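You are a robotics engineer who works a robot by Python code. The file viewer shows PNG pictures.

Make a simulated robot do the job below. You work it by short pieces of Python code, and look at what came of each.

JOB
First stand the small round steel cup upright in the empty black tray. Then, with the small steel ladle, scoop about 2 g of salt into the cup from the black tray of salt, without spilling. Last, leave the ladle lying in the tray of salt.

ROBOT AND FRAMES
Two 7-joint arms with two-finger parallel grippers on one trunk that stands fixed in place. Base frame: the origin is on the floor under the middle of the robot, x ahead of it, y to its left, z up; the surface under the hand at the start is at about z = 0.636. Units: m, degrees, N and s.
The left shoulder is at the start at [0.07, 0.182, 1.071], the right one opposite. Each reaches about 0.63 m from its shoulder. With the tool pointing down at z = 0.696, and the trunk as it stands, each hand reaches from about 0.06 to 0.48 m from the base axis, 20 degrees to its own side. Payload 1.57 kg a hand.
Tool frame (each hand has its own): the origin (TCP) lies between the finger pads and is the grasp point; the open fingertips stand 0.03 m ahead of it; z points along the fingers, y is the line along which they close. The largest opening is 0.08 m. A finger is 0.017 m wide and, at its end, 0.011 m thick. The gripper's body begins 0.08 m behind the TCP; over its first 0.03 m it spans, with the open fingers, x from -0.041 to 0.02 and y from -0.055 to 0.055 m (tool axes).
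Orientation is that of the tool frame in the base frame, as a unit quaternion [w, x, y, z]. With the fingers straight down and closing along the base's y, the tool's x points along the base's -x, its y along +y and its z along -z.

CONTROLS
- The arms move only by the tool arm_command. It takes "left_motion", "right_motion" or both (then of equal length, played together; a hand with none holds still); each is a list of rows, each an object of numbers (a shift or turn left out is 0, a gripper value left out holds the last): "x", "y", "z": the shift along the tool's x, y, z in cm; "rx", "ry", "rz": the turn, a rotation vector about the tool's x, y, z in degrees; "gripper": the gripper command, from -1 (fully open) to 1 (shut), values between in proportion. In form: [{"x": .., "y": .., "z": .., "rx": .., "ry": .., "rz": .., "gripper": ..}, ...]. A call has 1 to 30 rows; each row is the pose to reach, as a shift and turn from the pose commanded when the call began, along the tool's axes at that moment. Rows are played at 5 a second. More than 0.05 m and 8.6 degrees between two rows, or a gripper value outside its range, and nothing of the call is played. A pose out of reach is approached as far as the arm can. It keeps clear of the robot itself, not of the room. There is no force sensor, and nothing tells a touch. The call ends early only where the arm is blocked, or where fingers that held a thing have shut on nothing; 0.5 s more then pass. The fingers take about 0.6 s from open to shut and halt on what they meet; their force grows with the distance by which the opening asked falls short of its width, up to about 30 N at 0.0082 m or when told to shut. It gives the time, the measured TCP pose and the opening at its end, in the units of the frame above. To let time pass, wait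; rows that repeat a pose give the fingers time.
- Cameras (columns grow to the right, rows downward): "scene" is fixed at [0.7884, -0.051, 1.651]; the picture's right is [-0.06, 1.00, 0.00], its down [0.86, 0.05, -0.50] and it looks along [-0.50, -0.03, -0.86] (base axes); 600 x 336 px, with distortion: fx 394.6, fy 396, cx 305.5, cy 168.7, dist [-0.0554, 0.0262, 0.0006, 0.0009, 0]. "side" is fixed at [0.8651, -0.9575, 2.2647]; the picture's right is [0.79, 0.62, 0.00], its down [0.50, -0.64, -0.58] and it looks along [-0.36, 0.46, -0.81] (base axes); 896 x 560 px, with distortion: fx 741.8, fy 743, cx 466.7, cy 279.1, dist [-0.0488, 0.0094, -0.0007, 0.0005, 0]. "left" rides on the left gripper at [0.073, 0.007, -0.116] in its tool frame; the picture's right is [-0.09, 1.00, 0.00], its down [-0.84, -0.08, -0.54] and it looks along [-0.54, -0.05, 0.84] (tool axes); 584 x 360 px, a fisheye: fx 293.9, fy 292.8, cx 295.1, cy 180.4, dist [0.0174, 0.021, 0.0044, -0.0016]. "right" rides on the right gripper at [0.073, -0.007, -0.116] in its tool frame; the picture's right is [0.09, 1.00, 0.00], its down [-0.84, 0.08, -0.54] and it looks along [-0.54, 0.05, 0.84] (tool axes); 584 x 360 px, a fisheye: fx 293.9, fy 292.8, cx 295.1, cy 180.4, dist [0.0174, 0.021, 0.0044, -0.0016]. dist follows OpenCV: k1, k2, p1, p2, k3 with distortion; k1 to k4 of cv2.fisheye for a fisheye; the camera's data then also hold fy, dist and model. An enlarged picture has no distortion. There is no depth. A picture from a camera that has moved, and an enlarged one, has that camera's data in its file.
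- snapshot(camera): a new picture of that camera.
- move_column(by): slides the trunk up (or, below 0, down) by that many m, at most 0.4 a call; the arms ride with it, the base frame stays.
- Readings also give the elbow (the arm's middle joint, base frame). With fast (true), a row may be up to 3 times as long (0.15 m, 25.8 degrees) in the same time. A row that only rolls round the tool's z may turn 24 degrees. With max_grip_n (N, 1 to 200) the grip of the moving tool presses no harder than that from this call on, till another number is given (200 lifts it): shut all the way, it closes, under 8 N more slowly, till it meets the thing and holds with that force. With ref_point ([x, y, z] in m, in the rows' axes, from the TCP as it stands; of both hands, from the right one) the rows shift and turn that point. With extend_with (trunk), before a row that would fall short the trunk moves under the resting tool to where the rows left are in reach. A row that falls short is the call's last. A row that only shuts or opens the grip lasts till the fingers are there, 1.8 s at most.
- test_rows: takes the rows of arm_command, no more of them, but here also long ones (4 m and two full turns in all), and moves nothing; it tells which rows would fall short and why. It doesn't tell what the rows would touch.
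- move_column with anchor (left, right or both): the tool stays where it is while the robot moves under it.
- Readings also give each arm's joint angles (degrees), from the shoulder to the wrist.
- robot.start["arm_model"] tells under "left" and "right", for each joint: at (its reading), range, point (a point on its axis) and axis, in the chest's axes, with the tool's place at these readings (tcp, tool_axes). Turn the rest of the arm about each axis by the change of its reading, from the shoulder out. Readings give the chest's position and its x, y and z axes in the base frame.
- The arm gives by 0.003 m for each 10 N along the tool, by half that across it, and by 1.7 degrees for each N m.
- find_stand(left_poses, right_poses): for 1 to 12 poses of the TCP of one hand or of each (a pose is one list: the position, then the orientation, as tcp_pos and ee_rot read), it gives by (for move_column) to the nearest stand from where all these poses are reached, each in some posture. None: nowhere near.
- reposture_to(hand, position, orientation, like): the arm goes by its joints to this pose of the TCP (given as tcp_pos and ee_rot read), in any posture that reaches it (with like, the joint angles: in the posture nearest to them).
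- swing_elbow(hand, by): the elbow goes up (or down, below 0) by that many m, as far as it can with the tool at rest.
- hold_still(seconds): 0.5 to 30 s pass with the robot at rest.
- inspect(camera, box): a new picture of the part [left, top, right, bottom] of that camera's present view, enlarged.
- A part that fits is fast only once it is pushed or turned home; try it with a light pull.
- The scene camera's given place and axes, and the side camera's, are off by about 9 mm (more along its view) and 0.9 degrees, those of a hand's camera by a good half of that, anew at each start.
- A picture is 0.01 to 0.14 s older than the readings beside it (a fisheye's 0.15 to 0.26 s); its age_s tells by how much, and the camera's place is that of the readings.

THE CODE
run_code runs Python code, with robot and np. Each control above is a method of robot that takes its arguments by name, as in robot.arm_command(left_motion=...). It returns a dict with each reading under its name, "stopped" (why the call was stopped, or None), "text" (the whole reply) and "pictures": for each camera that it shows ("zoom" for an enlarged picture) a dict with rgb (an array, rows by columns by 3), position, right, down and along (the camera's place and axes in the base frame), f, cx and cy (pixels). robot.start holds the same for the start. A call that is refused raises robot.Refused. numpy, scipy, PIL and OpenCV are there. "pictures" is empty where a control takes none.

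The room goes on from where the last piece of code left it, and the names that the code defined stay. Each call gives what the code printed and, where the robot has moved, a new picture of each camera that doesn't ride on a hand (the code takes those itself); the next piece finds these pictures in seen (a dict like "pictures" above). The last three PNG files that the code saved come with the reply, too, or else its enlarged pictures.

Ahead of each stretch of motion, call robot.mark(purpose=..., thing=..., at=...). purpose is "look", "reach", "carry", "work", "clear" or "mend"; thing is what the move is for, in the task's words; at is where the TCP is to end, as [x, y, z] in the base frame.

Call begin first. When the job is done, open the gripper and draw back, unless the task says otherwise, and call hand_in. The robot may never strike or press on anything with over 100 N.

Request:
begin()

```text
The code runs in /workdir/runs/start0.
time_s: 0.0
left_tcp_pos: [0.3468, 0.2513, 1.086]
left_ee_rot: [-0.001, 0.0, 1.0, 0.001]
left_finger_gap: 0.0799
left_joint angles: [142.4, 45.1, -112.3, 74.5, -59.2, 115.2, -150.8]
left_elbow: [0.1814, 0.3223, 1.1983]
right_tcp_pos: [0.2778, -0.3665, 0.9501]
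right_ee_rot: [-0.001, 0.0, 1.0, 0.0]
right_finger_gap: 0.0801
right_joint angles: [13.0, 112.5, -8.2, 105.5, 112.6, -89.5, 11.3]
right_elbow: [0.0741, -0.385, 1.1543]
trunk travel left (down, up): [-0.708, 0.232]
chest position: [0.0031, -0.0003, 1.0715]
chest axes: [[1.0, -0.0002, -0.0018], [0.0002, 1.0, 0.0006], [0.0018, -0.0006, 1.0]]
at 0 s; pictures: scene, side
```

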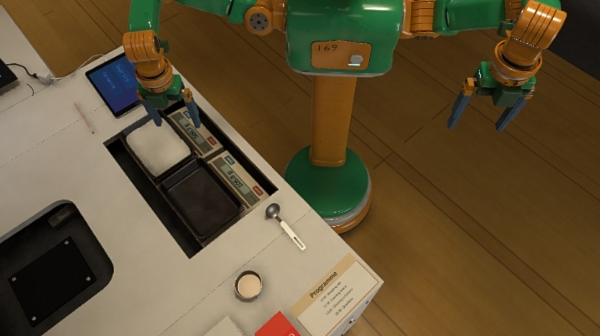

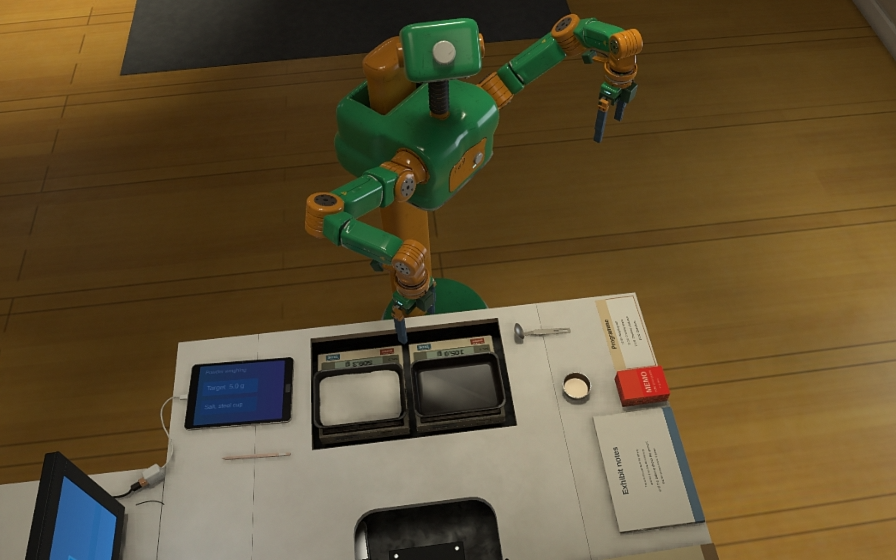

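```python
from PIL import Image
import cv2, json
print(robot.start.keys())
print(robot.start['text'])
print(robot.start['arm_model'])
def sv(p,name):
    Image.fromarray(p['rgb']).save(name)
z1=robot.inspect(camera='side',box=[300,300,530,460])['pictures']['zoom']; sv(z1,'a.png')
z2=robot.inspect(camera='side',box=[495,300,635,420])['pictures']['zoom']; sv(z2,'b.png')
z3=robot.inspect(camera='scene',box=[210,190,330,320])['pictures']['zoom']; sv(z3,'c.png')
print({k:v for k,v in z1.items() if k!='rgb'}, z1['rgb'].shape)
```

```text
dict_keys(['stopped', 'text', 'time_s', 'left_tcp_pos', 'left_ee_rot', 'left_finger_gap', 'left_joint angles', 'left_elbow', 'right_tcp_pos', 'right_ee_rot', 'right_finger_gap', 'right_joint angles', 'right_elbow', 'trunk travel left (down, up)', 'chest position', 'chest axes', 'pictures', 'arm_model'])
time_s: 0.0
left_tcp_pos: [0.3468, 0.2513, 1.086]
left_ee_rot: [-0.001, 0.0, 1.0, 0.001]
left_finger_gap: 0.0799
left_joint angles: [142.4, 45.1, -112.3, 74.5, -59.2, 115.2, -150.8]
left_elbow: [0.1814, 0.3223, 1.1983]
right_tcp_pos: [0.2778, -0.3665, 0.9501]
right_ee_rot: [-0.001, 0.0, 1.0, 0.0]
right_finger_gap: 0.0801
right_joint angles: [13.0, 112.5, -8.2, 105.5, 112.6, -89.5, 11.3]
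right_elbow: [0.0741, -0.385, 1.1543]
trunk travel left (down, up): [-0.708, 0.232]
chest position: [0.0031, -0.0003, 1.0715]
chest axes: [[1.0, -0.0002, -0.0018], [0.0002, 1.0, 0.0006], [0.0018, -0.0006, 1.0]]
{'left': {'at': [142.39, 45.05, -112.3, 74.48, -59.22, 115.21, -150.84], 'range': [[-66.0, 170.0], [-23.0, 147.0], [-147.0, 147.0], [2.0, 144.0], [-164.0, 164.0], [-115.0, 115.0], [-172.0, 172.0]], 'point': [[0.068, 0.1305, -0.0002], [0.068, 0.1827, -0.0002], [0.0962, 0.2291, 0.0365], [0.1776, 0.3227, 0.1286], [0.2336, 0.3135, 0.1666], [0.3418, 0.2532, 0.2253], [0.3419, 0.2531, 0.1703]], 'axis': [[0.0, -1.0, 0.0006], [-0.7934, 0.0004, 0.6088], [-0.4301, -0.7081, -0.56], [0.5706, 0.2675, -0.7765], [-0.7892, 0.4402, -0.4283], [0.4872, 0.8733, -0.0002], [-0.0021, 0.0014, 1.0]], 'slides': [False, False, False, False, False, False, False], 'tcp': [0.3423, 0.2529, 0.0153], 'tool_axes': [[-1.0, -0.0001, -0.0021], [-0.0001, 1.0, -0.0014], [0.0021, -0.0014, -1.0]]}, 'right': {'at': [13.02, 112.53, -8.15, 105.46, 112.62, -89.5, 11.28], 'range': [[-66.0, 170.0], [-23.0, 147.0], [-147.0, 147.0], [2.0, 144.0], [-164.0, 164.0], [-115.0, 115.0], [-172.0, 172.0]], 'point': [[0.068, -0.1291, 0.0], [0.068, -0.1814, 0.0], [0.0623, -0.2419, 0.0245], [0.0713, -0.3842, 0.0838], [0.1386, -0.392, 0.0921], [0.2731, -0.3654, 0.0913], [0.2733, -0.3655, 0.0363]], 'axis': [[0.0, -1.0, 0.0006], [-0.9739, -0.0001, -0.227], [-0.087, -0.9235, 0.3737], [-0.0695, 0.3798, 0.9224], [0.981, 0.1938, -0.0059], [0.1938, -0.981, 0.0016], [0.0031, -0.001, -1.0]], 'slides': [False, False, False, False, False, False, False], 'tcp': [0.2737, -0.3656, -0.1187], 'tool_axes': [[-1.0, 0.0017, -0.0031], [0.0017, 1.0, -0.001], [0.0031, -0.001, -1.0]]}}
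{'position': array([ 0.8651, -0.9575,  2.2647]), 'right': array([0.7857, 0.6186, 0.    ]), 'down': array([ 0.5036, -0.6396, -0.5807]), 'along': array([-0.3592,  0.4563, -0.8141]), 'f': 2597.8, 'cx': 630.4, 'cy': -73.2, 'age_s': 0.125} (563, 896, 3)
at 0 s; pictures: a.png, b.png, c.png
```

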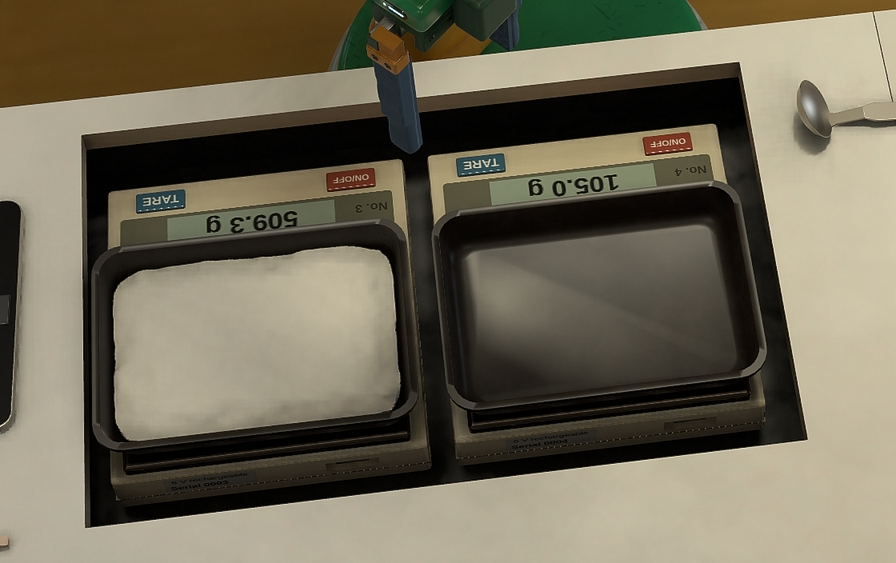

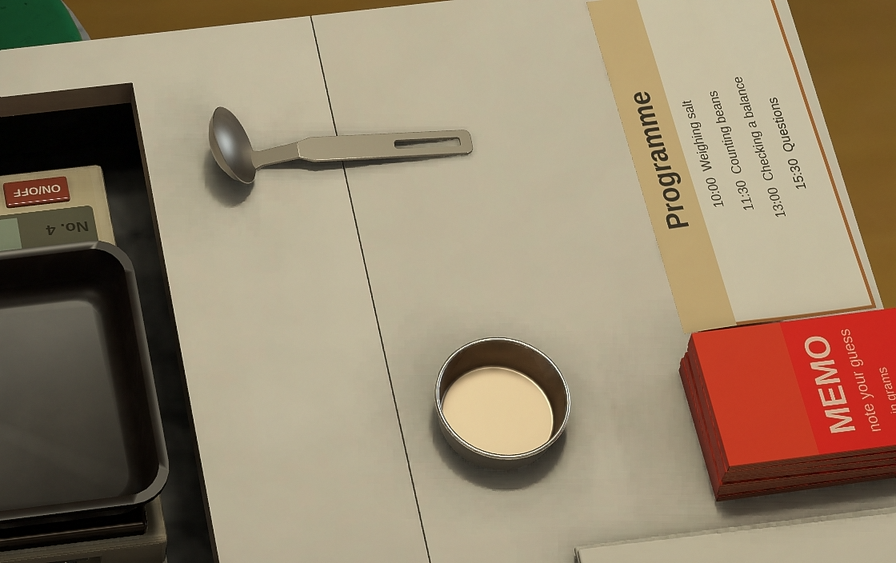

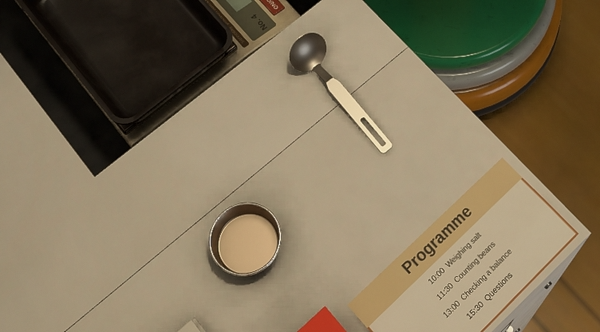

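```python
r0=robot.snapshot(camera='right')['pictures']['right']; sv(r0,'a.png')
print({k:v for k,v in r0.items() if k!='rgb'})
z4=robot.inspect(camera='side',box=[175,345,305,440])['pictures']['zoom']; sv(z4,'b.png')
z5=robot.inspect(camera='scene',box=[90,90,290,265])['pictures']['zoom']; sv(z5,'c.png')
print({k:v for k,v in z5.items() if k!='rgb'})
```

```text
{'position': array([ 0.2054, -0.3736,  1.0682]), 'right': array([-9.100e-02,  9.958e-01,  4.000e-04]), 'down': array([0.837 , 0.0762, 0.5419]), 'along': array([ 0.5397,  0.0497, -0.8404]), 'f': 293.9, 'cx': 295.1, 'cy': 180.4, 'fy': 292.8, 'dist': array([ 0.0174,  0.021 ,  0.0044, -0.0016]), 'model': 'fisheye', 'age_s': 0.199}
{'position': array([ 0.7884, -0.051 ,  1.651 ]), 'right': array([-0.0599,  0.9982,  0.    ]), 'down': array([ 0.8618,  0.0518, -0.5046]), 'along': array([-0.5037, -0.0303, -0.8633]), 'f': 738.0, 'cx': 519.6, 'cy': 149.3, 'age_s': 0.119}
at 0 s; pictures: a.png, b.png, c.png
```

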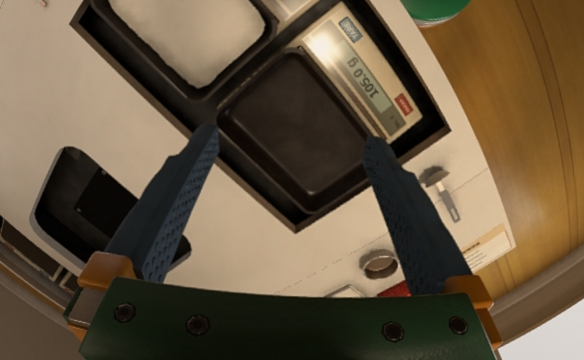

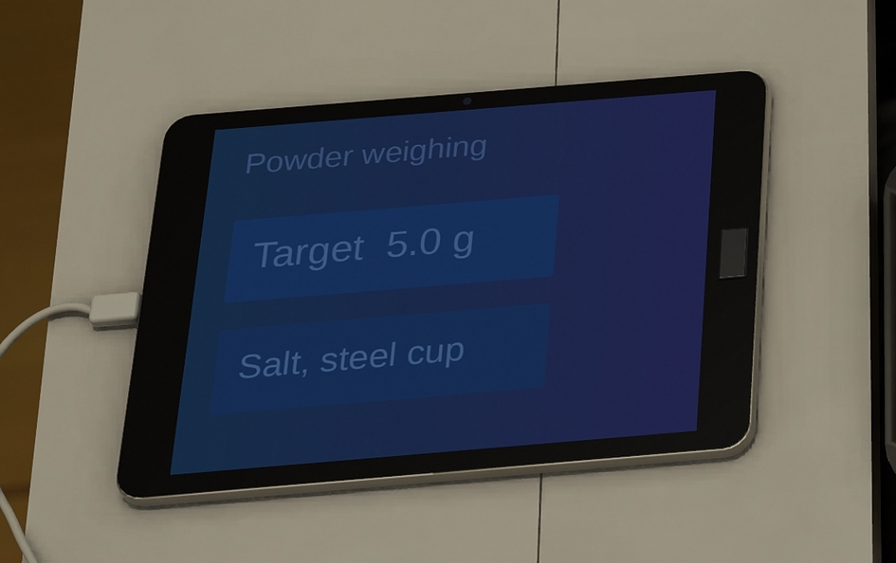

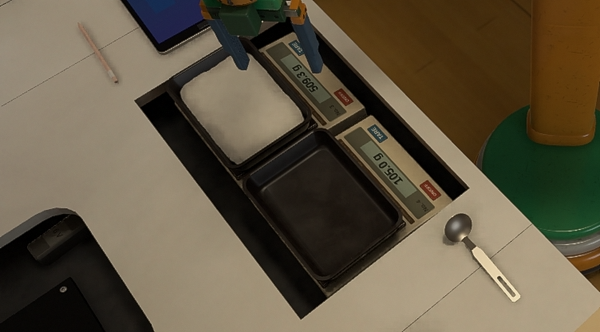

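```python
from scipy.spatial.transform import Rotation as R
def ray(p,uv):
    u,v=uv
    if p.get('model')=='fisheye':
        K=np.array([[p['f'],0,p['cx']],[0,p['fy'],p['cy']],[0,0,1]])
        x,y=cv2.fisheye.undistortPoints(np.array([[[u,v]]],float),K,np.array(p['dist'],float))[0,0]
    elif 'dist' in p:
        K=np.array([[p['f'],0,p['cx']],[0,p['fy'],p['cy']],[0,0,1]])
        x,y=cv2.undistortPoints(np.array([[[u,v]]],float),K,np.array(p['dist'],float))[0,0]
    else:
        x,y=(u-p['cx'])/p['f'],(v-p['cy'])/p['f']
    d=x*np.array(p['right'])+y*np.array(p['down'])+np.array(p['along'])
    return np.array(p['position']),d/np.linalg.norm(d)
def proj(p,X):
    X=np.atleast_2d(X)-p['position']
    C=np.stack([X@p['right'],X@p['down'],X@p['along']],1)
    if p.get('model')=='fisheye':
        K=np.array([[p['f'],0,p['cx']],[0,p['fy'],p['cy']],[0,0,1]])
        return cv2.fisheye.projectPoints(C[None],np.zeros(3),np.zeros(3),K,np.array(p['dist'],float))[0][0]
    elif 'dist' in p:
        K=np.array([[p['f'],0,p['cx']],[0,p['fy'],p['cy']],[0,0,1]])
        return cv2.projectPoints(C,np.zeros(3),np.zeros(3),K,np.array(p['dist'],float))[0][:,0]
    return np.stack([C[:,0]/C[:,2]*p['f']+p['cx'],C[:,1]/C[:,2]*p['f']+p['cy']],1)
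def tri(*obs):
    A=np.zeros((3,3));b=np.zeros(3);rs=[]
    for p,uv in obs:
        o,d=ray(p,uv);M=np.eye(3)-np.outer(d,d);A+=M;b+=M@o;rs.append((o,M))
    X=np.linalg.solve(A,b)
    return X.round(4),[round(float(np.linalg.norm(M@(X-o))),4) for o,M in rs]
def onz(p,uv,z):
    o,d=ray(p,uv);return (o+d*(z-o[2])/d[2]).round(4)
np.set_printoptions(suppress=True,precision=4,linewidth=150)
print('hole NE',tri((z1,(739,62)),(z5,(469,188)),(r0,(451,130))))
print('hole SE',tri((z1,(807,439)),(z5,(301,319)),(r0,(295,233))))
print('hole SW',tri((z1,(86,527)),(z5,(135,100)),(r0,(70,22))))
print('ladle end',tri((z2,(471,141)),(z3,(387,150)),(r0,(457,220))))
print('ladle bowl',tri((z2,(232,144)),(z3,(308,51))))
print('cup rim c',tri((z2,(503,398)),(z3,(245,238)),(r0,(378,263))))
print('on/off',tri((z1,(667,143)),(z5,(430,190)),(r0,(403,104))))
print('tare',tri((z1,(481,164)),(z5,(377,134)),(r0,(350,29))))
print('on/off3',tri((z1,(351,179)),(z5,(343,97))))
```

```text
hole NE (array([ 0.3214, -0.1493,  0.735 ]), [0.0045, 0.0009, 0.0043])
hole SE (array([ 0.5209, -0.3444,  0.7316]), [0.0036, 0.0028, 0.0014])
hole SW (array([ 0.2051, -0.6651,  0.7291]), [0.0027, 0.0048, 0.0053])
ladle end (array([ 0.4785, -0.0708,  0.7329]), [0.0069, 0.0031, 0.0047])
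ladle bowl (array([ 0.3922, -0.1558,  0.7608]), [0.0003, 0.0003])
cup rim c (array([ 0.5732, -0.1922,  0.7453]), [0.0088, 0.004, 0.006])
on/off (array([ 0.3075, -0.2113,  0.6945]), [0.0032, 0.0012, 0.004])
tare (array([ 0.2182, -0.3033,  0.6972]), [0.0011, 0.0015, 0.0022])
on/off3 (array([ 0.1526, -0.3663,  0.6946]), [0.0003, 0.0003])
at 0 s; pictures: none, as the robot has not moved
```

```python
def zoom(cam,box):
    return robot.inspect(camera=cam,box=[int(b) for b in box])['pictures']['zoom']
def Rq(q): return R.from_quat([q[1],q[2],q[3],q[0]]).as_matrix()
def tips(rd,h):
    P=np.array(rd[h+'_tcp_pos']);M=Rq(rd[h+'_ee_rot']);g=rd[h+'_finger_gap']/2
    return np.array([P+M@np.array([x,s*(g+t),0.03]) for s in(-1,1) for t in (0,0.011) for x in (-0.0085,0.0085)])
def over(p,pts,col=(255,0,0),r=2):
    im=np.ascontiguousarray(p['rgb']).copy()
    for u,v in proj(p,pts):
        if abs(u)<5000 and abs(v)<5000: cv2.circle(im,(int(round(u)),int(round(v))),r,col,-1)
    return im
S=robot.start
za=zoom('side',[365,290,455,350]);zb=zoom('side',[570,90,660,150])
zc=zoom('scene',[125,80,215,135]);zd=zoom('scene',[435,80,525,135])
pts=np.vstack([tips(S,'left'),tips(S,'right')])
Image.fromarray(over(za,pts)).save('a.png');Image.fromarray(over(zb,pts)).save('b.png')
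Image.fromarray(np.vstack([over(zc,pts,r=1),over(zd,pts,r=1)])).resize((1200,1330)).save('c.png')
print(zc['rgb'].shape,zd['rgb'].shape)
```

```text
(332, 600, 3) (332, 600, 3)
at 0 s; pictures: a.png, b.png, c.png
```

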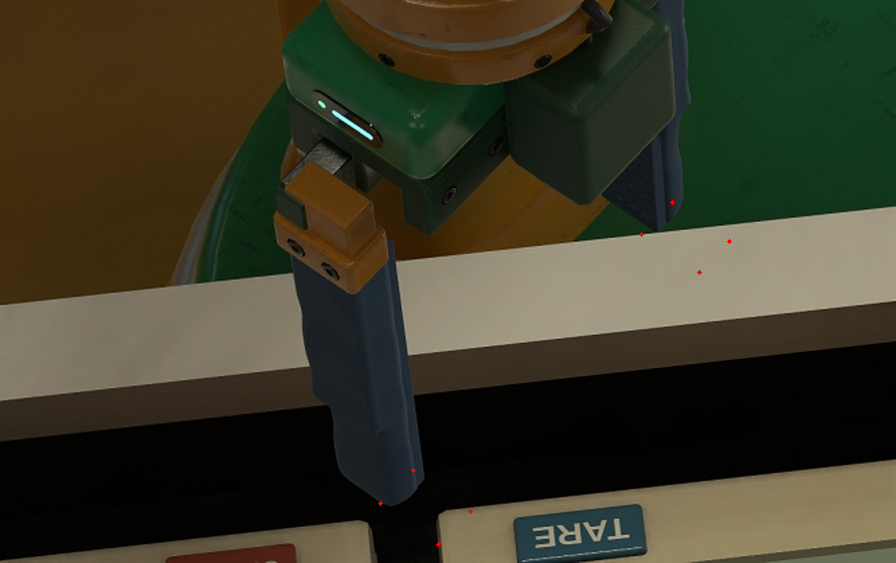

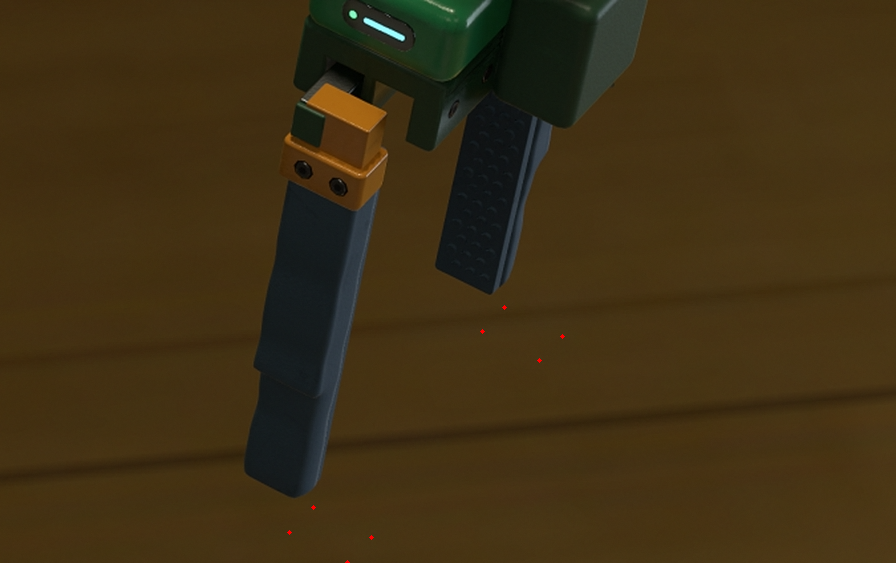

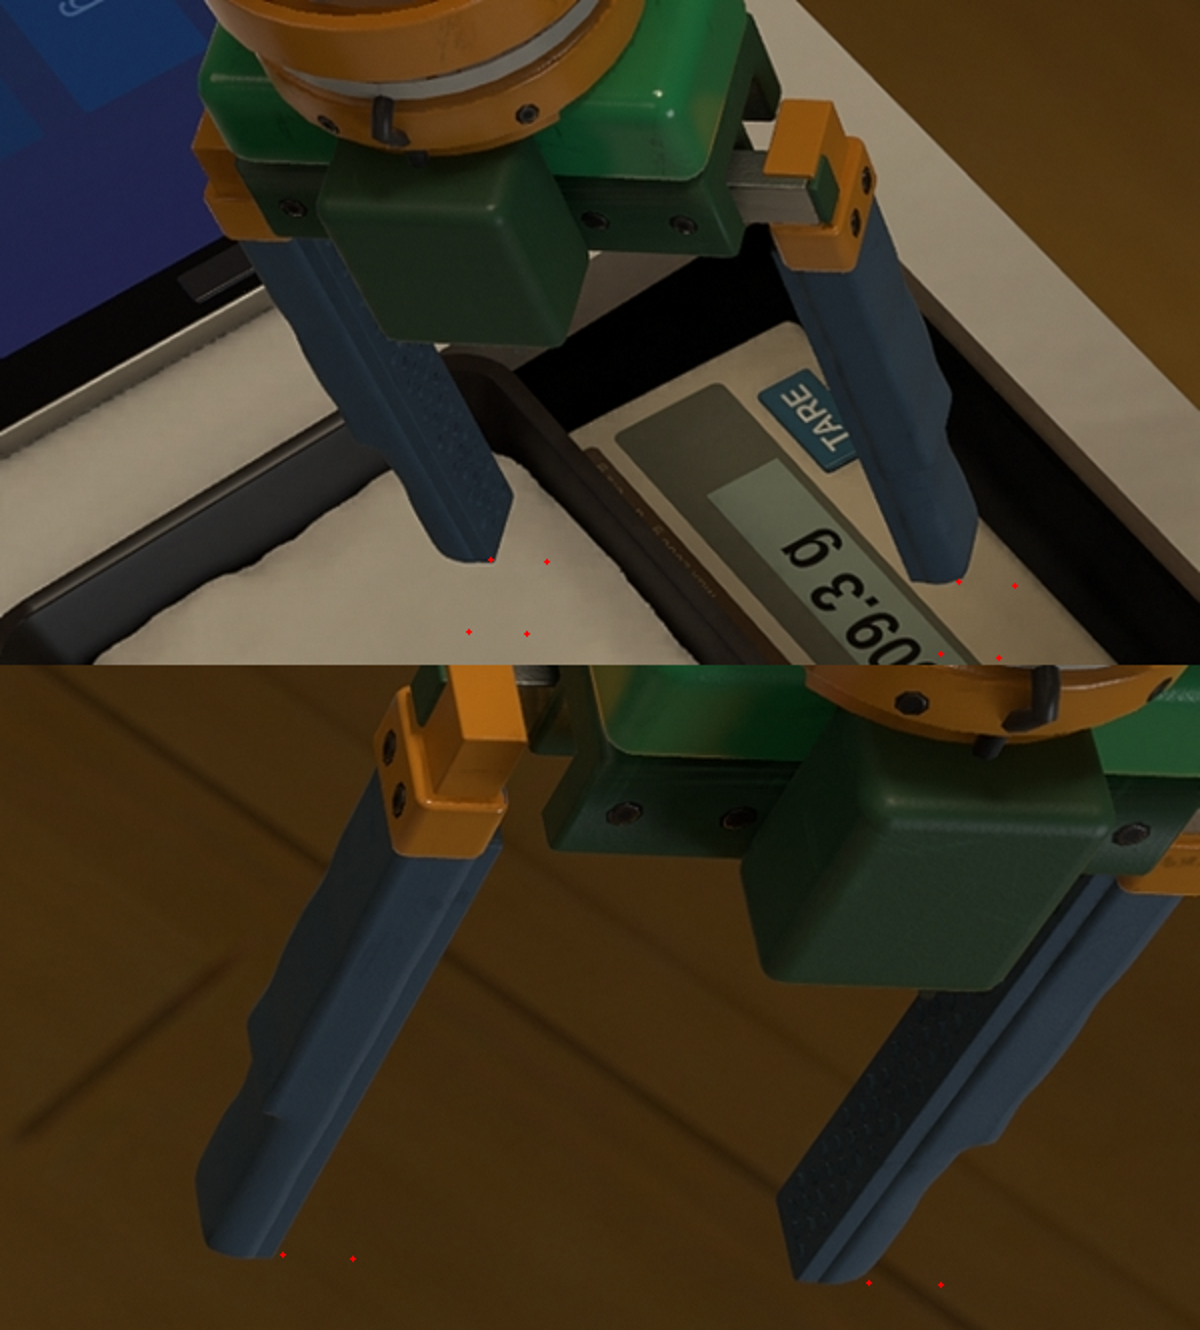

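```python
full={'scene':S['pictures']['scene'],'side':S['pictures']['side'],'right':r0}
SZ={'scene':(600,336),'side':(896,560),'right':(584,360)}
def zoomat(cam,X,k=6,fullpic=None):
    p=fullpic or full[cam];u,v=proj(p,X)[0];W,H=SZ[cam];w,h=W/k,H/k
    l=min(max(u-w/2,0),W-w);t=min(max(v-h/2,0),H-h)
    return zoom(cam,[l,t,l+w,t+h])
def crop(p,X,n=100,s=2):
    u,v=proj(p,X)[0];l=int(u-n/2);t=int(v-n/2)
    M=np.array([[s,0,-l*s],[0,s,-t*s]],float)
    q=dict(p);q['rgb']=cv2.warpAffine(p['rgb'],M,(int(n*s),int(n*s)),flags=cv2.INTER_CUBIC)
    q['f']=p['f']*s;q['cx']=(p['cx']-l)*s;q['cy']=(p['cy']-t)*s
    if 'fy' in p:q['fy']=p['fy']*s
    return q
feat={'NE':[0.3214,-0.1493,0.735],'SE':[0.5209,-0.3444,0.7316],'SW':[0.2051,-0.6651,0.7291],'onoff':[0.3075,-0.2113,0.6945],'tare':[0.2182,-0.3033,0.6972],'lend':[0.4785,-0.0708,0.7329]}
crops={}
rows=[]
for cam in('scene','side','right'):
    row=[]
    for n,X in feat.items():
        q=crop(zoomat(cam,X),X,n=200,s=1);crops[cam,n]=q;row.append(q['rgb'])
    rows.append(np.hstack(row))
Image.fromarray(np.vstack(rows)).save('a.png')
zr=zoom('right',[180,90,410,230]);Image.fromarray(over(zr,tips(S,'right'),r=1)).resize((1168,720)).save('b.png')
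print({k:v for k,v in zr.items() if k!='rgb'},zr['rgb'].shape)
print({k:v for k,v in crops['right','SW'].items() if k!='rgb'})
```

```text
{'position': array([ 0.2054, -0.3736,  1.0682]), 'right': array([-0.091 ,  0.9958,  0.0004]), 'down': array([0.837 , 0.0762, 0.5419]), 'along': array([ 0.5397,  0.0497, -0.8404]), 'f': 688.0, 'cx': 292.1, 'cy': 345.3, 'age_s': 0.199} (584, 584, 3)
{'position': array([ 0.2054, -0.3736,  1.0682]), 'right': array([-0.091 ,  0.9958,  0.0004]), 'down': array([0.837 , 0.0762, 0.5419]), 'along': array([ 0.5397,  0.0497, -0.8404]), 'f': 734.4, 'cx': 889.8, 'cy': 660.7, 'age_s': 0.199}
at 0 s; pictures: a.png, b.png
```

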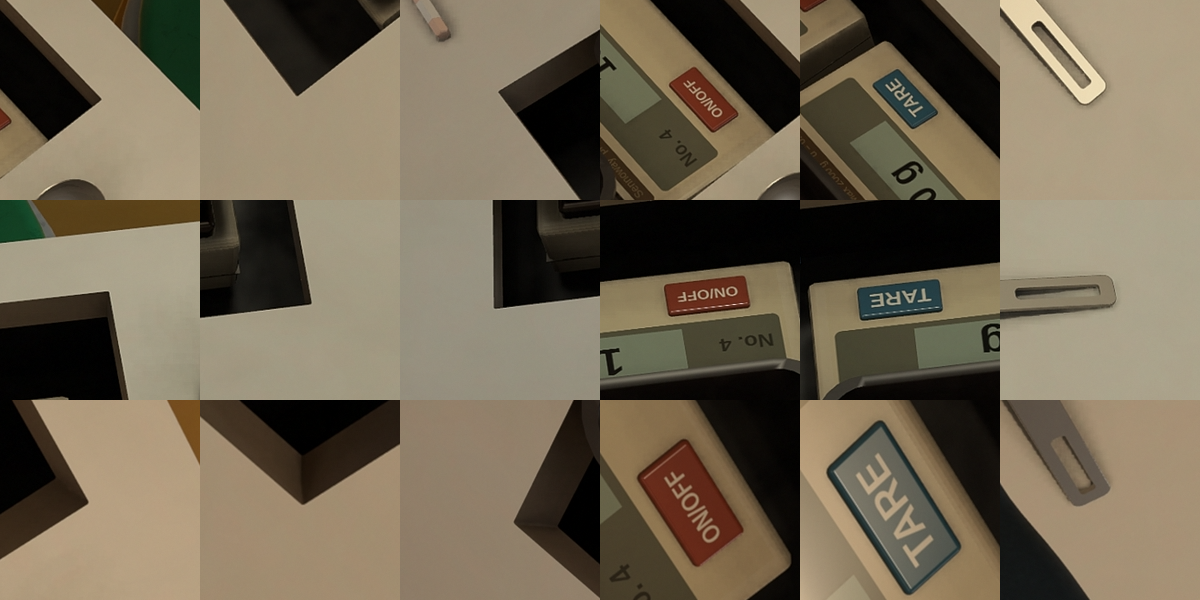

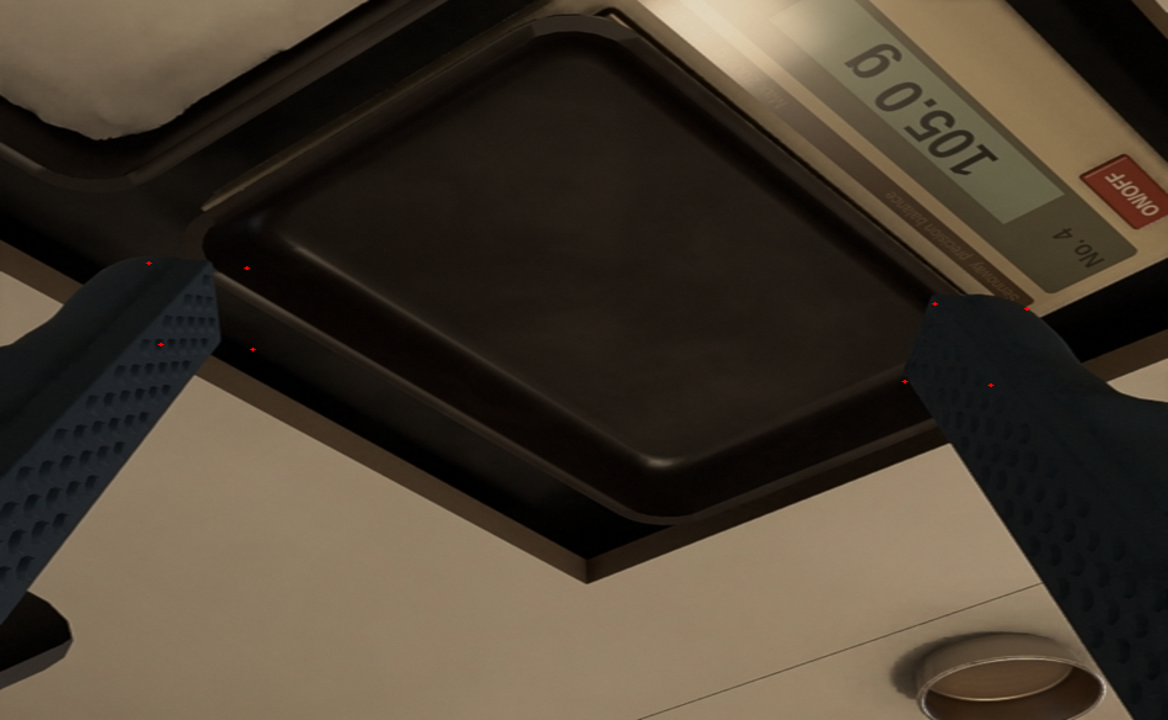

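```python
from scipy.optimize import least_squares
OBS=[]  # cam,pic,uv,name
man={'scene':{'NE':(100.5,99),'SE':(97,95.5),'SW':(98.5,91),'onoff':(104,99),'tare':(105,98.5),'lend':(96,98)},
'side':{'NE':(109,91.5),'SE':(111,103.5),'SW':(94,108),'onoff':(107,94.5),'tare':(100,98),'lend':(115,89.5)},
'right':{'NE':(88.5,102.5),'SE':(103.5,104),'SW':(113.5,122.5),'onoff':(91,104),'tare':(94,108),'lend':(97,100)}}
for c in man:
    for n,uv in man[c].items(): OBS.append((c,crops[c,n],uv,n))
def tipobs(c,p,uv,rd,h,s,sx):  # sx: sign of tool x
    OBS.append((c,p,uv,('tip',np.array(rd[h+'_tcp_pos']),Rq(rd[h+'_ee_rot']),rd[h+'_finger_gap'],s,sx)))
tipobs('side',za,(423,482),S,'right',-1,-1);tipobs('side',za,(657,231),S,'right',1,-1)
tipobs('side',zb,(436,267),S,'left',1,1);tipobs('side',zb,(492,294),S,'left',1,-1)
tipobs('scene',zc,(256.5,247.3),S,'right',-1,1);tipobs('scene',zc,(247,280.7),S,'right',-1,-1);tipobs('scene',zc,(456,289.7),S,'right',1,-1)
tipobs('scene',zd,(388.5,267),S,'left',1,1);tipobs('scene',zd,(398,307),S,'left',1,-1);tipobs('scene',zd,(137.5,295),S,'left',-1,-1)
tipobs('right',zr,(105.5,212.5),S,'right',-1,1);tipobs('right',zr,(110,277.4),S,'right',-1,-1)
tipobs('right',zr,(466,240.9),S,'right',1,1);tipobs('right',zr,(452.5,301.7),S,'right',1,-1)
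CAL={c:np.zeros(6) for c in('scene','side','right')}
def cor(c,p,k=None):
    k=CAL[c] if k is None else k
    M=np.stack([p['right'],p['down'],p['along']],1);q=dict(p)
    q['position']=np.array(p['position'])+M@k[:3]
    M2=M@R.from_rotvec(k[3:]).as_matrix()
    q['right'],q['down'],q['along']=M2.T
    return q
PT={n:np.array(X,float) for n,X in feat.items()}
TABLE=['NE','SE','SW']
def BA():
    global EX
    names=list(PT);cams=list(CAL)
    def unpack(x): return {c:x[6*i:6*i+6] for i,c in enumerate(cams)},x[18:22],{n:x[22+3*i:25+3*i] for i,n in enumerate(names)}
    def res(x,verbose=False):
        K,e,P=unpack(x);r=[]
        for c,p,uv,n in OBS:
            if isinstance(n,tuple):
                _,T,M,g,s,sx=n;X=T+M@np.array([sx*e[1],s*(g/2+e[2]),e[0]])
            else:X=P[n]
            o,d=ray(cor(c,p,K[c]),uv);w=X-o;er=w-d*(w@d)
            r+=list(er/0.0005)
            if verbose:print(c,n if isinstance(n,str) else 'tip',round(1000*np.linalg.norm(er),2),end=' | ')
        for c in cams:
            f=0.55 if c=='right' else 1
            r+=list(K[c][:3]/(f*np.array([.005,.005,.009])))+list(K[c][3:]/(f*np.radians(0.55)))
        r+=[(e[0]-0.03)/0.002,(e[1]-0.0085)/0.001,e[2]/0.0007]
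        r+=[(P[n][2]-e[3])/0.0003 for n in TABLE]
        return np.array(r)
    x0=np.concatenate([CAL[c] for c in cams]+[[0.03,0.0085,0,0.73]]+[PT[n] for n in names])
    s=least_squares(res,x0,x_scale=0.001)
    K,EX,P=unpack(s.x);CAL.update(K);PT.update(P);res(s.x,True)
    print();print('cost',s.cost,'ex',EX)
    for c in cams:print(c,K[c][:3]*1000,np.degrees(K[c][3:]))
    for n in names:print(n,P[n])
BA()
```

```text
scene NE 0.43 | scene SE 0.15 | scene SW 0.24 | scene onoff 0.25 | scene tare 0.19 | scene lend 0.38 | side NE 0.33 | side SE 0.13 | side SW 0.24 | side onoff 0.23 | side tare 0.43 | side lend 0.16 | right NE 0.11 | right SE 0.04 | right SW 0.11 | right onoff 0.46 | right tare 0.43 | right lend 0.53 | side tip 0.61 | side tip 0.35 | side tip 0.26 | side tip 0.07 | scene tip 0.11 | scene tip 0.06 | scene tip 0.22 | scene tip 0.29 | scene tip 0.1 | scene tip 0.33 | right tip 0.25 | right tip 0.05 | right tip 0.19 | right tip 0.23 | 
cost 14.713235923139319 ex [0.0298 0.008  0.0008 0.7191]
scene [  7.5423   5.9918 -12.6794] [-0.5926  0.1044  0.1782]
side [ 3.4155 -3.1906  8.4334] [-0.4504  0.2405  0.531 ]
right [2.003  1.2454 3.9796] [ 0.1009 -0.0906  0.6605]
NE [ 0.3316 -0.1405  0.7192]
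SE [ 0.5334 -0.3421  0.7191]
SW [ 0.2108 -0.665   0.7191]
onoff [ 0.3168 -0.203   0.6762]
tare [ 0.2236 -0.2966  0.6765]
lend [ 0.4923 -0.0629  0.7211]
at 0 s; pictures: none, as the robot has not moved
```

```python
def Z(cam,X,k=6,fullpic=None):
    p=cor(cam,fullpic or full[cam])
    q=zoomat(cam,X,k,p);q['cam']=cam;q['raw']=dict(q)
    return cor(cam,q)
cup=np.array([0.585,-0.185,0.735]);lad=np.array([0.445,-0.105,0.73])
c1=crop(Z('scene',cup),cup,200,3);c2=crop(Z('side',cup),cup,200,3);c3=crop(Z('right',cup),cup,500,1.2)
Image.fromarray(np.hstack([c1['rgb'],c2['rgb'],c3['rgb']])).save('a.png')
l1=crop(Z('scene',lad),lad,330,2.5);l2=crop(Z('side',lad),lad,375,2.2);l3=crop(Z('right',lad,5),lad,550,1.5)
Image.fromarray(np.hstack([l1['rgb'],l2['rgb']])).save('b.png');sv(l3,'c.png')
```

```text
at 0 s; pictures: a.png, b.png, c.png
```

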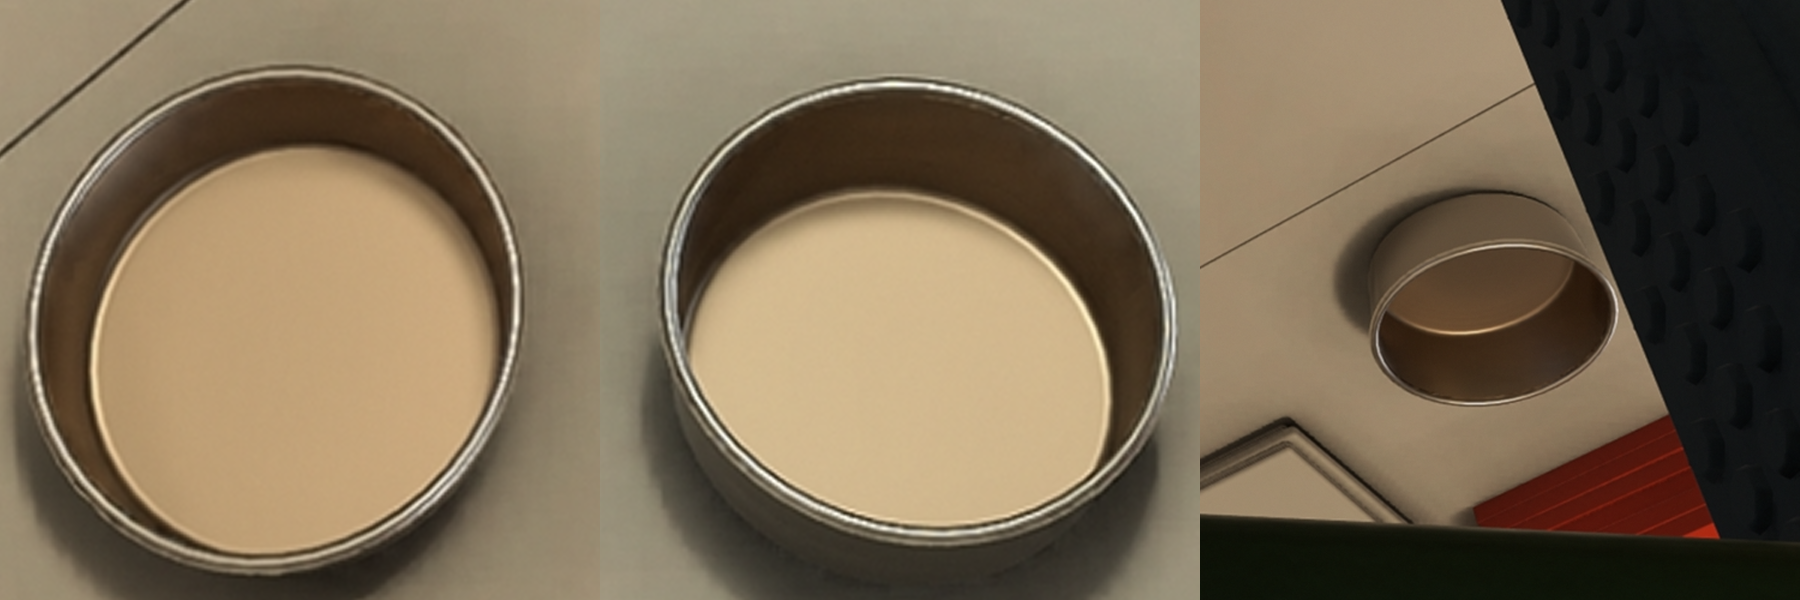

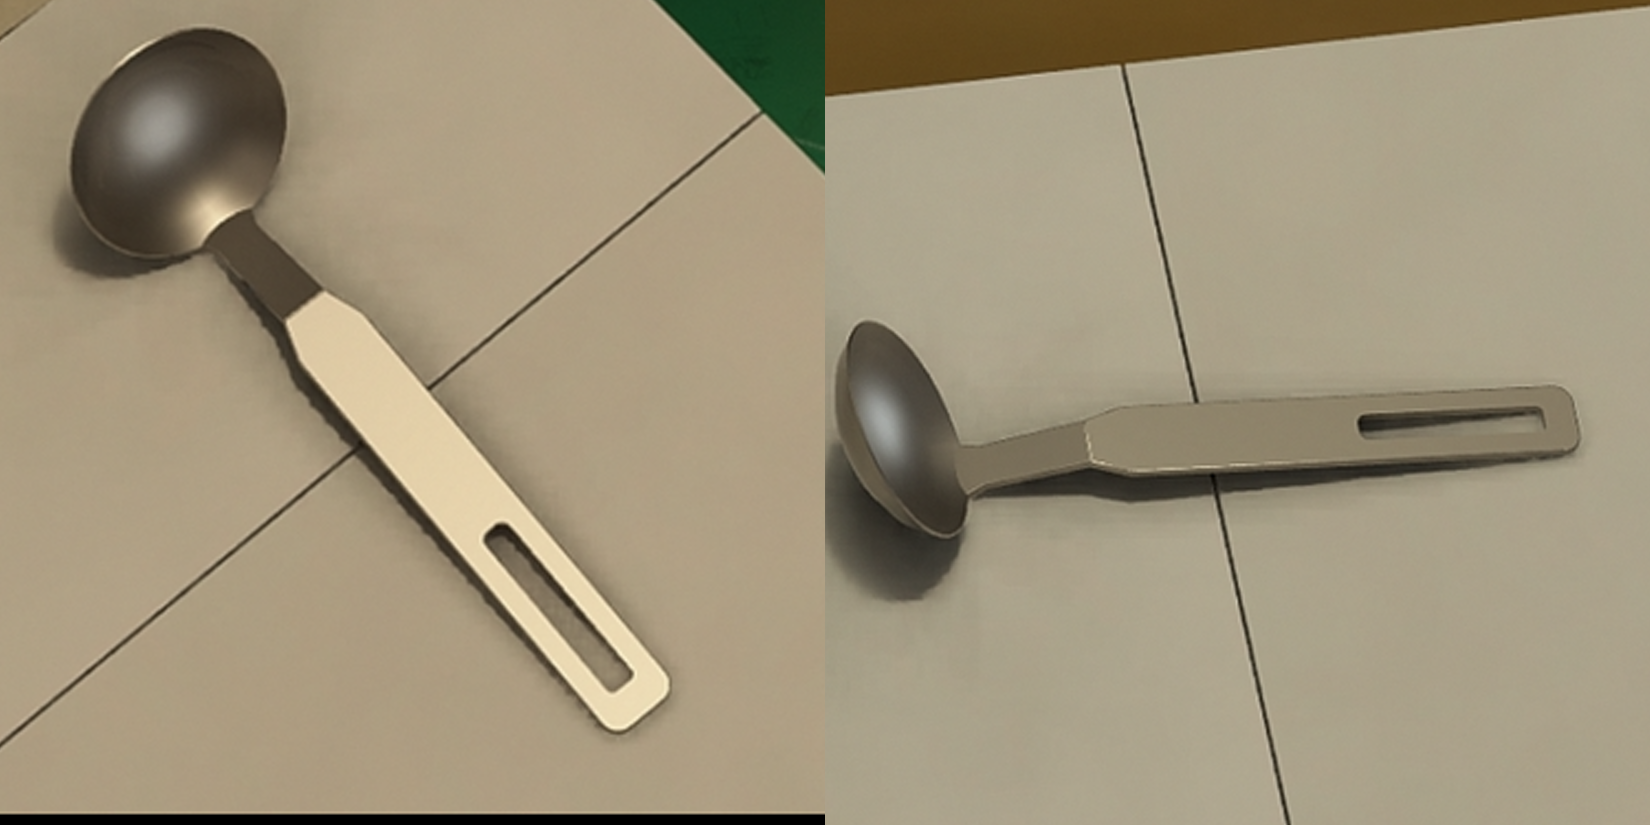

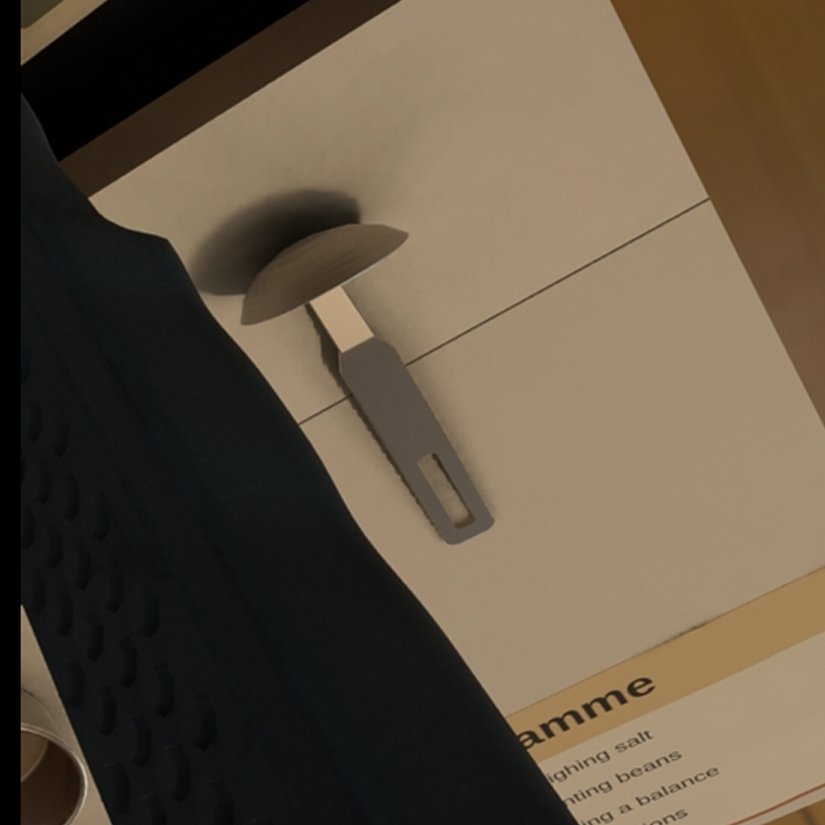

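```python
def fitcircle(obs,c0,r0,n0=None):
    def res(x):
        c=x[:3];r=x[3]
        n=np.array([0,0,1.]) if n0 is None else x[4:7]/np.linalg.norm(x[4:7])
        P=circ(c,r,n,720);out=[]
        for p,uvs in obs:
            Q=proj(p,P);sc=np.linalg.norm(c-p['position'])/p['f']
            for uv in uvs:
                i=np.argmin(np.linalg.norm(Q-uv,axis=1));t=Q[(i+1)%720]-Q[i-1];t/=np.linalg.norm(t);w=uv-Q[i]
                out.append((t[0]*w[1]-t[1]*w[0])*sc)
        if n0 is not None:out.append(0.01*(np.linalg.norm(x[4:7])-1))
        return np.array(out)*1000
    s=least_squares(res,np.r_[c0,r0,[] if n0 is None else n0],x_scale=0.01)
    return s.x,np.abs(s.fun).max()
def circ(c,r,n=(0,0,1),N=48):
    n=np.array(n,float);a=np.cross(n,[0.3,-0.9,0.1]);a/=np.linalg.norm(a);b=np.cross(n,a);t=np.linspace(0,2*np.pi,N,endpoint=False)
    return np.array(c)+r*(np.outer(np.cos(t),a)+np.outer(np.sin(t),b))
print(fitcircle([(c1,[(295,66),(524,300),(265,576),(26,335),(100,155),(445,500)]),(c2,[(295,76),(577,320),(335,547),(61,295)]),(c3,[(305,241),(418,310),(275,406),(170,340)])],cup,0.03))
print('inner bottom',fitcircle([(c1,[(310,143),(88,365),(150,225),(450,215)]),(c2,[(275,188),(512,400),(150,240),(440,260)]),(c3,[(260,335),(190,315),(372,275)])],cup,0.027))
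LP={}
for n,a,b,c in [('bendL',(286,321),(1091,461),(341,351)),('bendR',(324,291),(1086,421),(375,337)),('neckL',(213,247),(968,488),None),('neckR',(252,218),(962,446),None),('slot0',(493,528),(1358,426),(427,455)),('slot1',(624,687),(1545,418),(467,527)),('end',(648,715),(1579,417),(475,538)),('shL',(300,362),(1130,471),(342,372)),('shR',(362,312),(1122,408),(393,346))]:
    o=[(l1,a),(l2,(b[0]-825,b[1]))]+([(l3,c)] if c else [])
    LP[n],e=tri(*o);print(n,LP[n],e)
bw=fitcircle([(l1,[(210,27),(287,115),(70,170),(150,258),(115,68),(262,195),(265,50),(90,228)]),(l2,[(42,321),(21,370),(125,538),(143,505),(100,360),(55,475),(130,425)]),(l3,[(243,324),(408,236)])],np.array([0.40,-0.14,0.735]),0.02,np.array([0.5,0.45,0.7]));print(bw)
```

```text
(array([ 0.5886, -0.1873,  0.7405,  0.033 ]), np.float64(0.4749548273120853))
inner bottom (array([ 0.5884, -0.1877,  0.7217,  0.027 ]), np.float64(1.1700660270800738))
bendL [ 0.4287 -0.1286  0.7273] [0.0001, 0.0002, 0.0003]
bendR [ 0.4233 -0.1224  0.7282] [0.0001, 0.0001, 0.0001]
neckL [ 0.4125 -0.143   0.72  ] [0.0003, 0.0003]
neckR [ 0.4068 -0.1366  0.7205] [0.0005, 0.0005]
slot0 [ 0.4624 -0.0908  0.7242] [0.0001, 0.0001, 0.0]
slot1 [ 0.4881 -0.0673  0.722 ] [0.0002, 0.0002, 0.0002]
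end [ 0.4925 -0.0629  0.7214] [0.0, 0.0, 0.0]
shL [ 0.4356 -0.1256  0.7267] [0.0001, 0.0002, 0.0001]
shR [ 0.4265 -0.1157  0.727 ] [0.0003, 0.0003, 0.0002]
(array([ 0.4016, -0.1485,  0.7382,  0.021 ,  0.6213,  0.5483,  0.5598]), np.float64(0.5859718431360096))
at 0 s; pictures: none, as the robot has not moved
```

```python
U=np.array([1,1,0])/2**.5;V=np.array([1,-1,0])/2**.5;EZ=np.array([0,0,1.])
def uvz(X): X=np.array(X);return np.array([X@U,X@V,X[2]]).round(4)
def xyz(u,v,z): return u*U+v*V+z*EZ
for n in PT:print(n,uvz(PT[n]))
ts=np.array([0.245,-0.48,0.70]);te=np.array([0.395,-0.325,0.70])
s1=Z('scene',ts,3.5);s2=Z('side',ts,6);s3=Z('right',ts,2)
e1=Z('scene',te,3.5);e2=Z('side',te,6);e3=Z('right',te,2)
s1=crop(s1,ts,340,2.2);s2=crop(s2,ts,680,1.1);s3=crop(s3,ts,680,1.1)
e1=crop(e1,te,340,2.2);e2=crop(e2,te,680,1.1);e3=crop(e3,te,440,1.7)
Image.fromarray(np.hstack([s1['rgb'],s2['rgb']])).save('a.png');Image.fromarray(np.hstack([e1['rgb'],e2['rgb']])).save('b.png');Image.fromarray(np.hstack([s3['rgb'],e3['rgb']])).save('c.png')
```

```text
NE [0.1351 0.3339 0.7192]
SE [0.1352 0.6191 0.7191]
SW [-0.3211  0.6193  0.7191]
onoff [0.0805 0.3676 0.6762]
tare [-0.0516  0.3678  0.6765]
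lend [0.3037 0.3926 0.7211]
at 0 s; pictures: a.png, b.png, c.png
```

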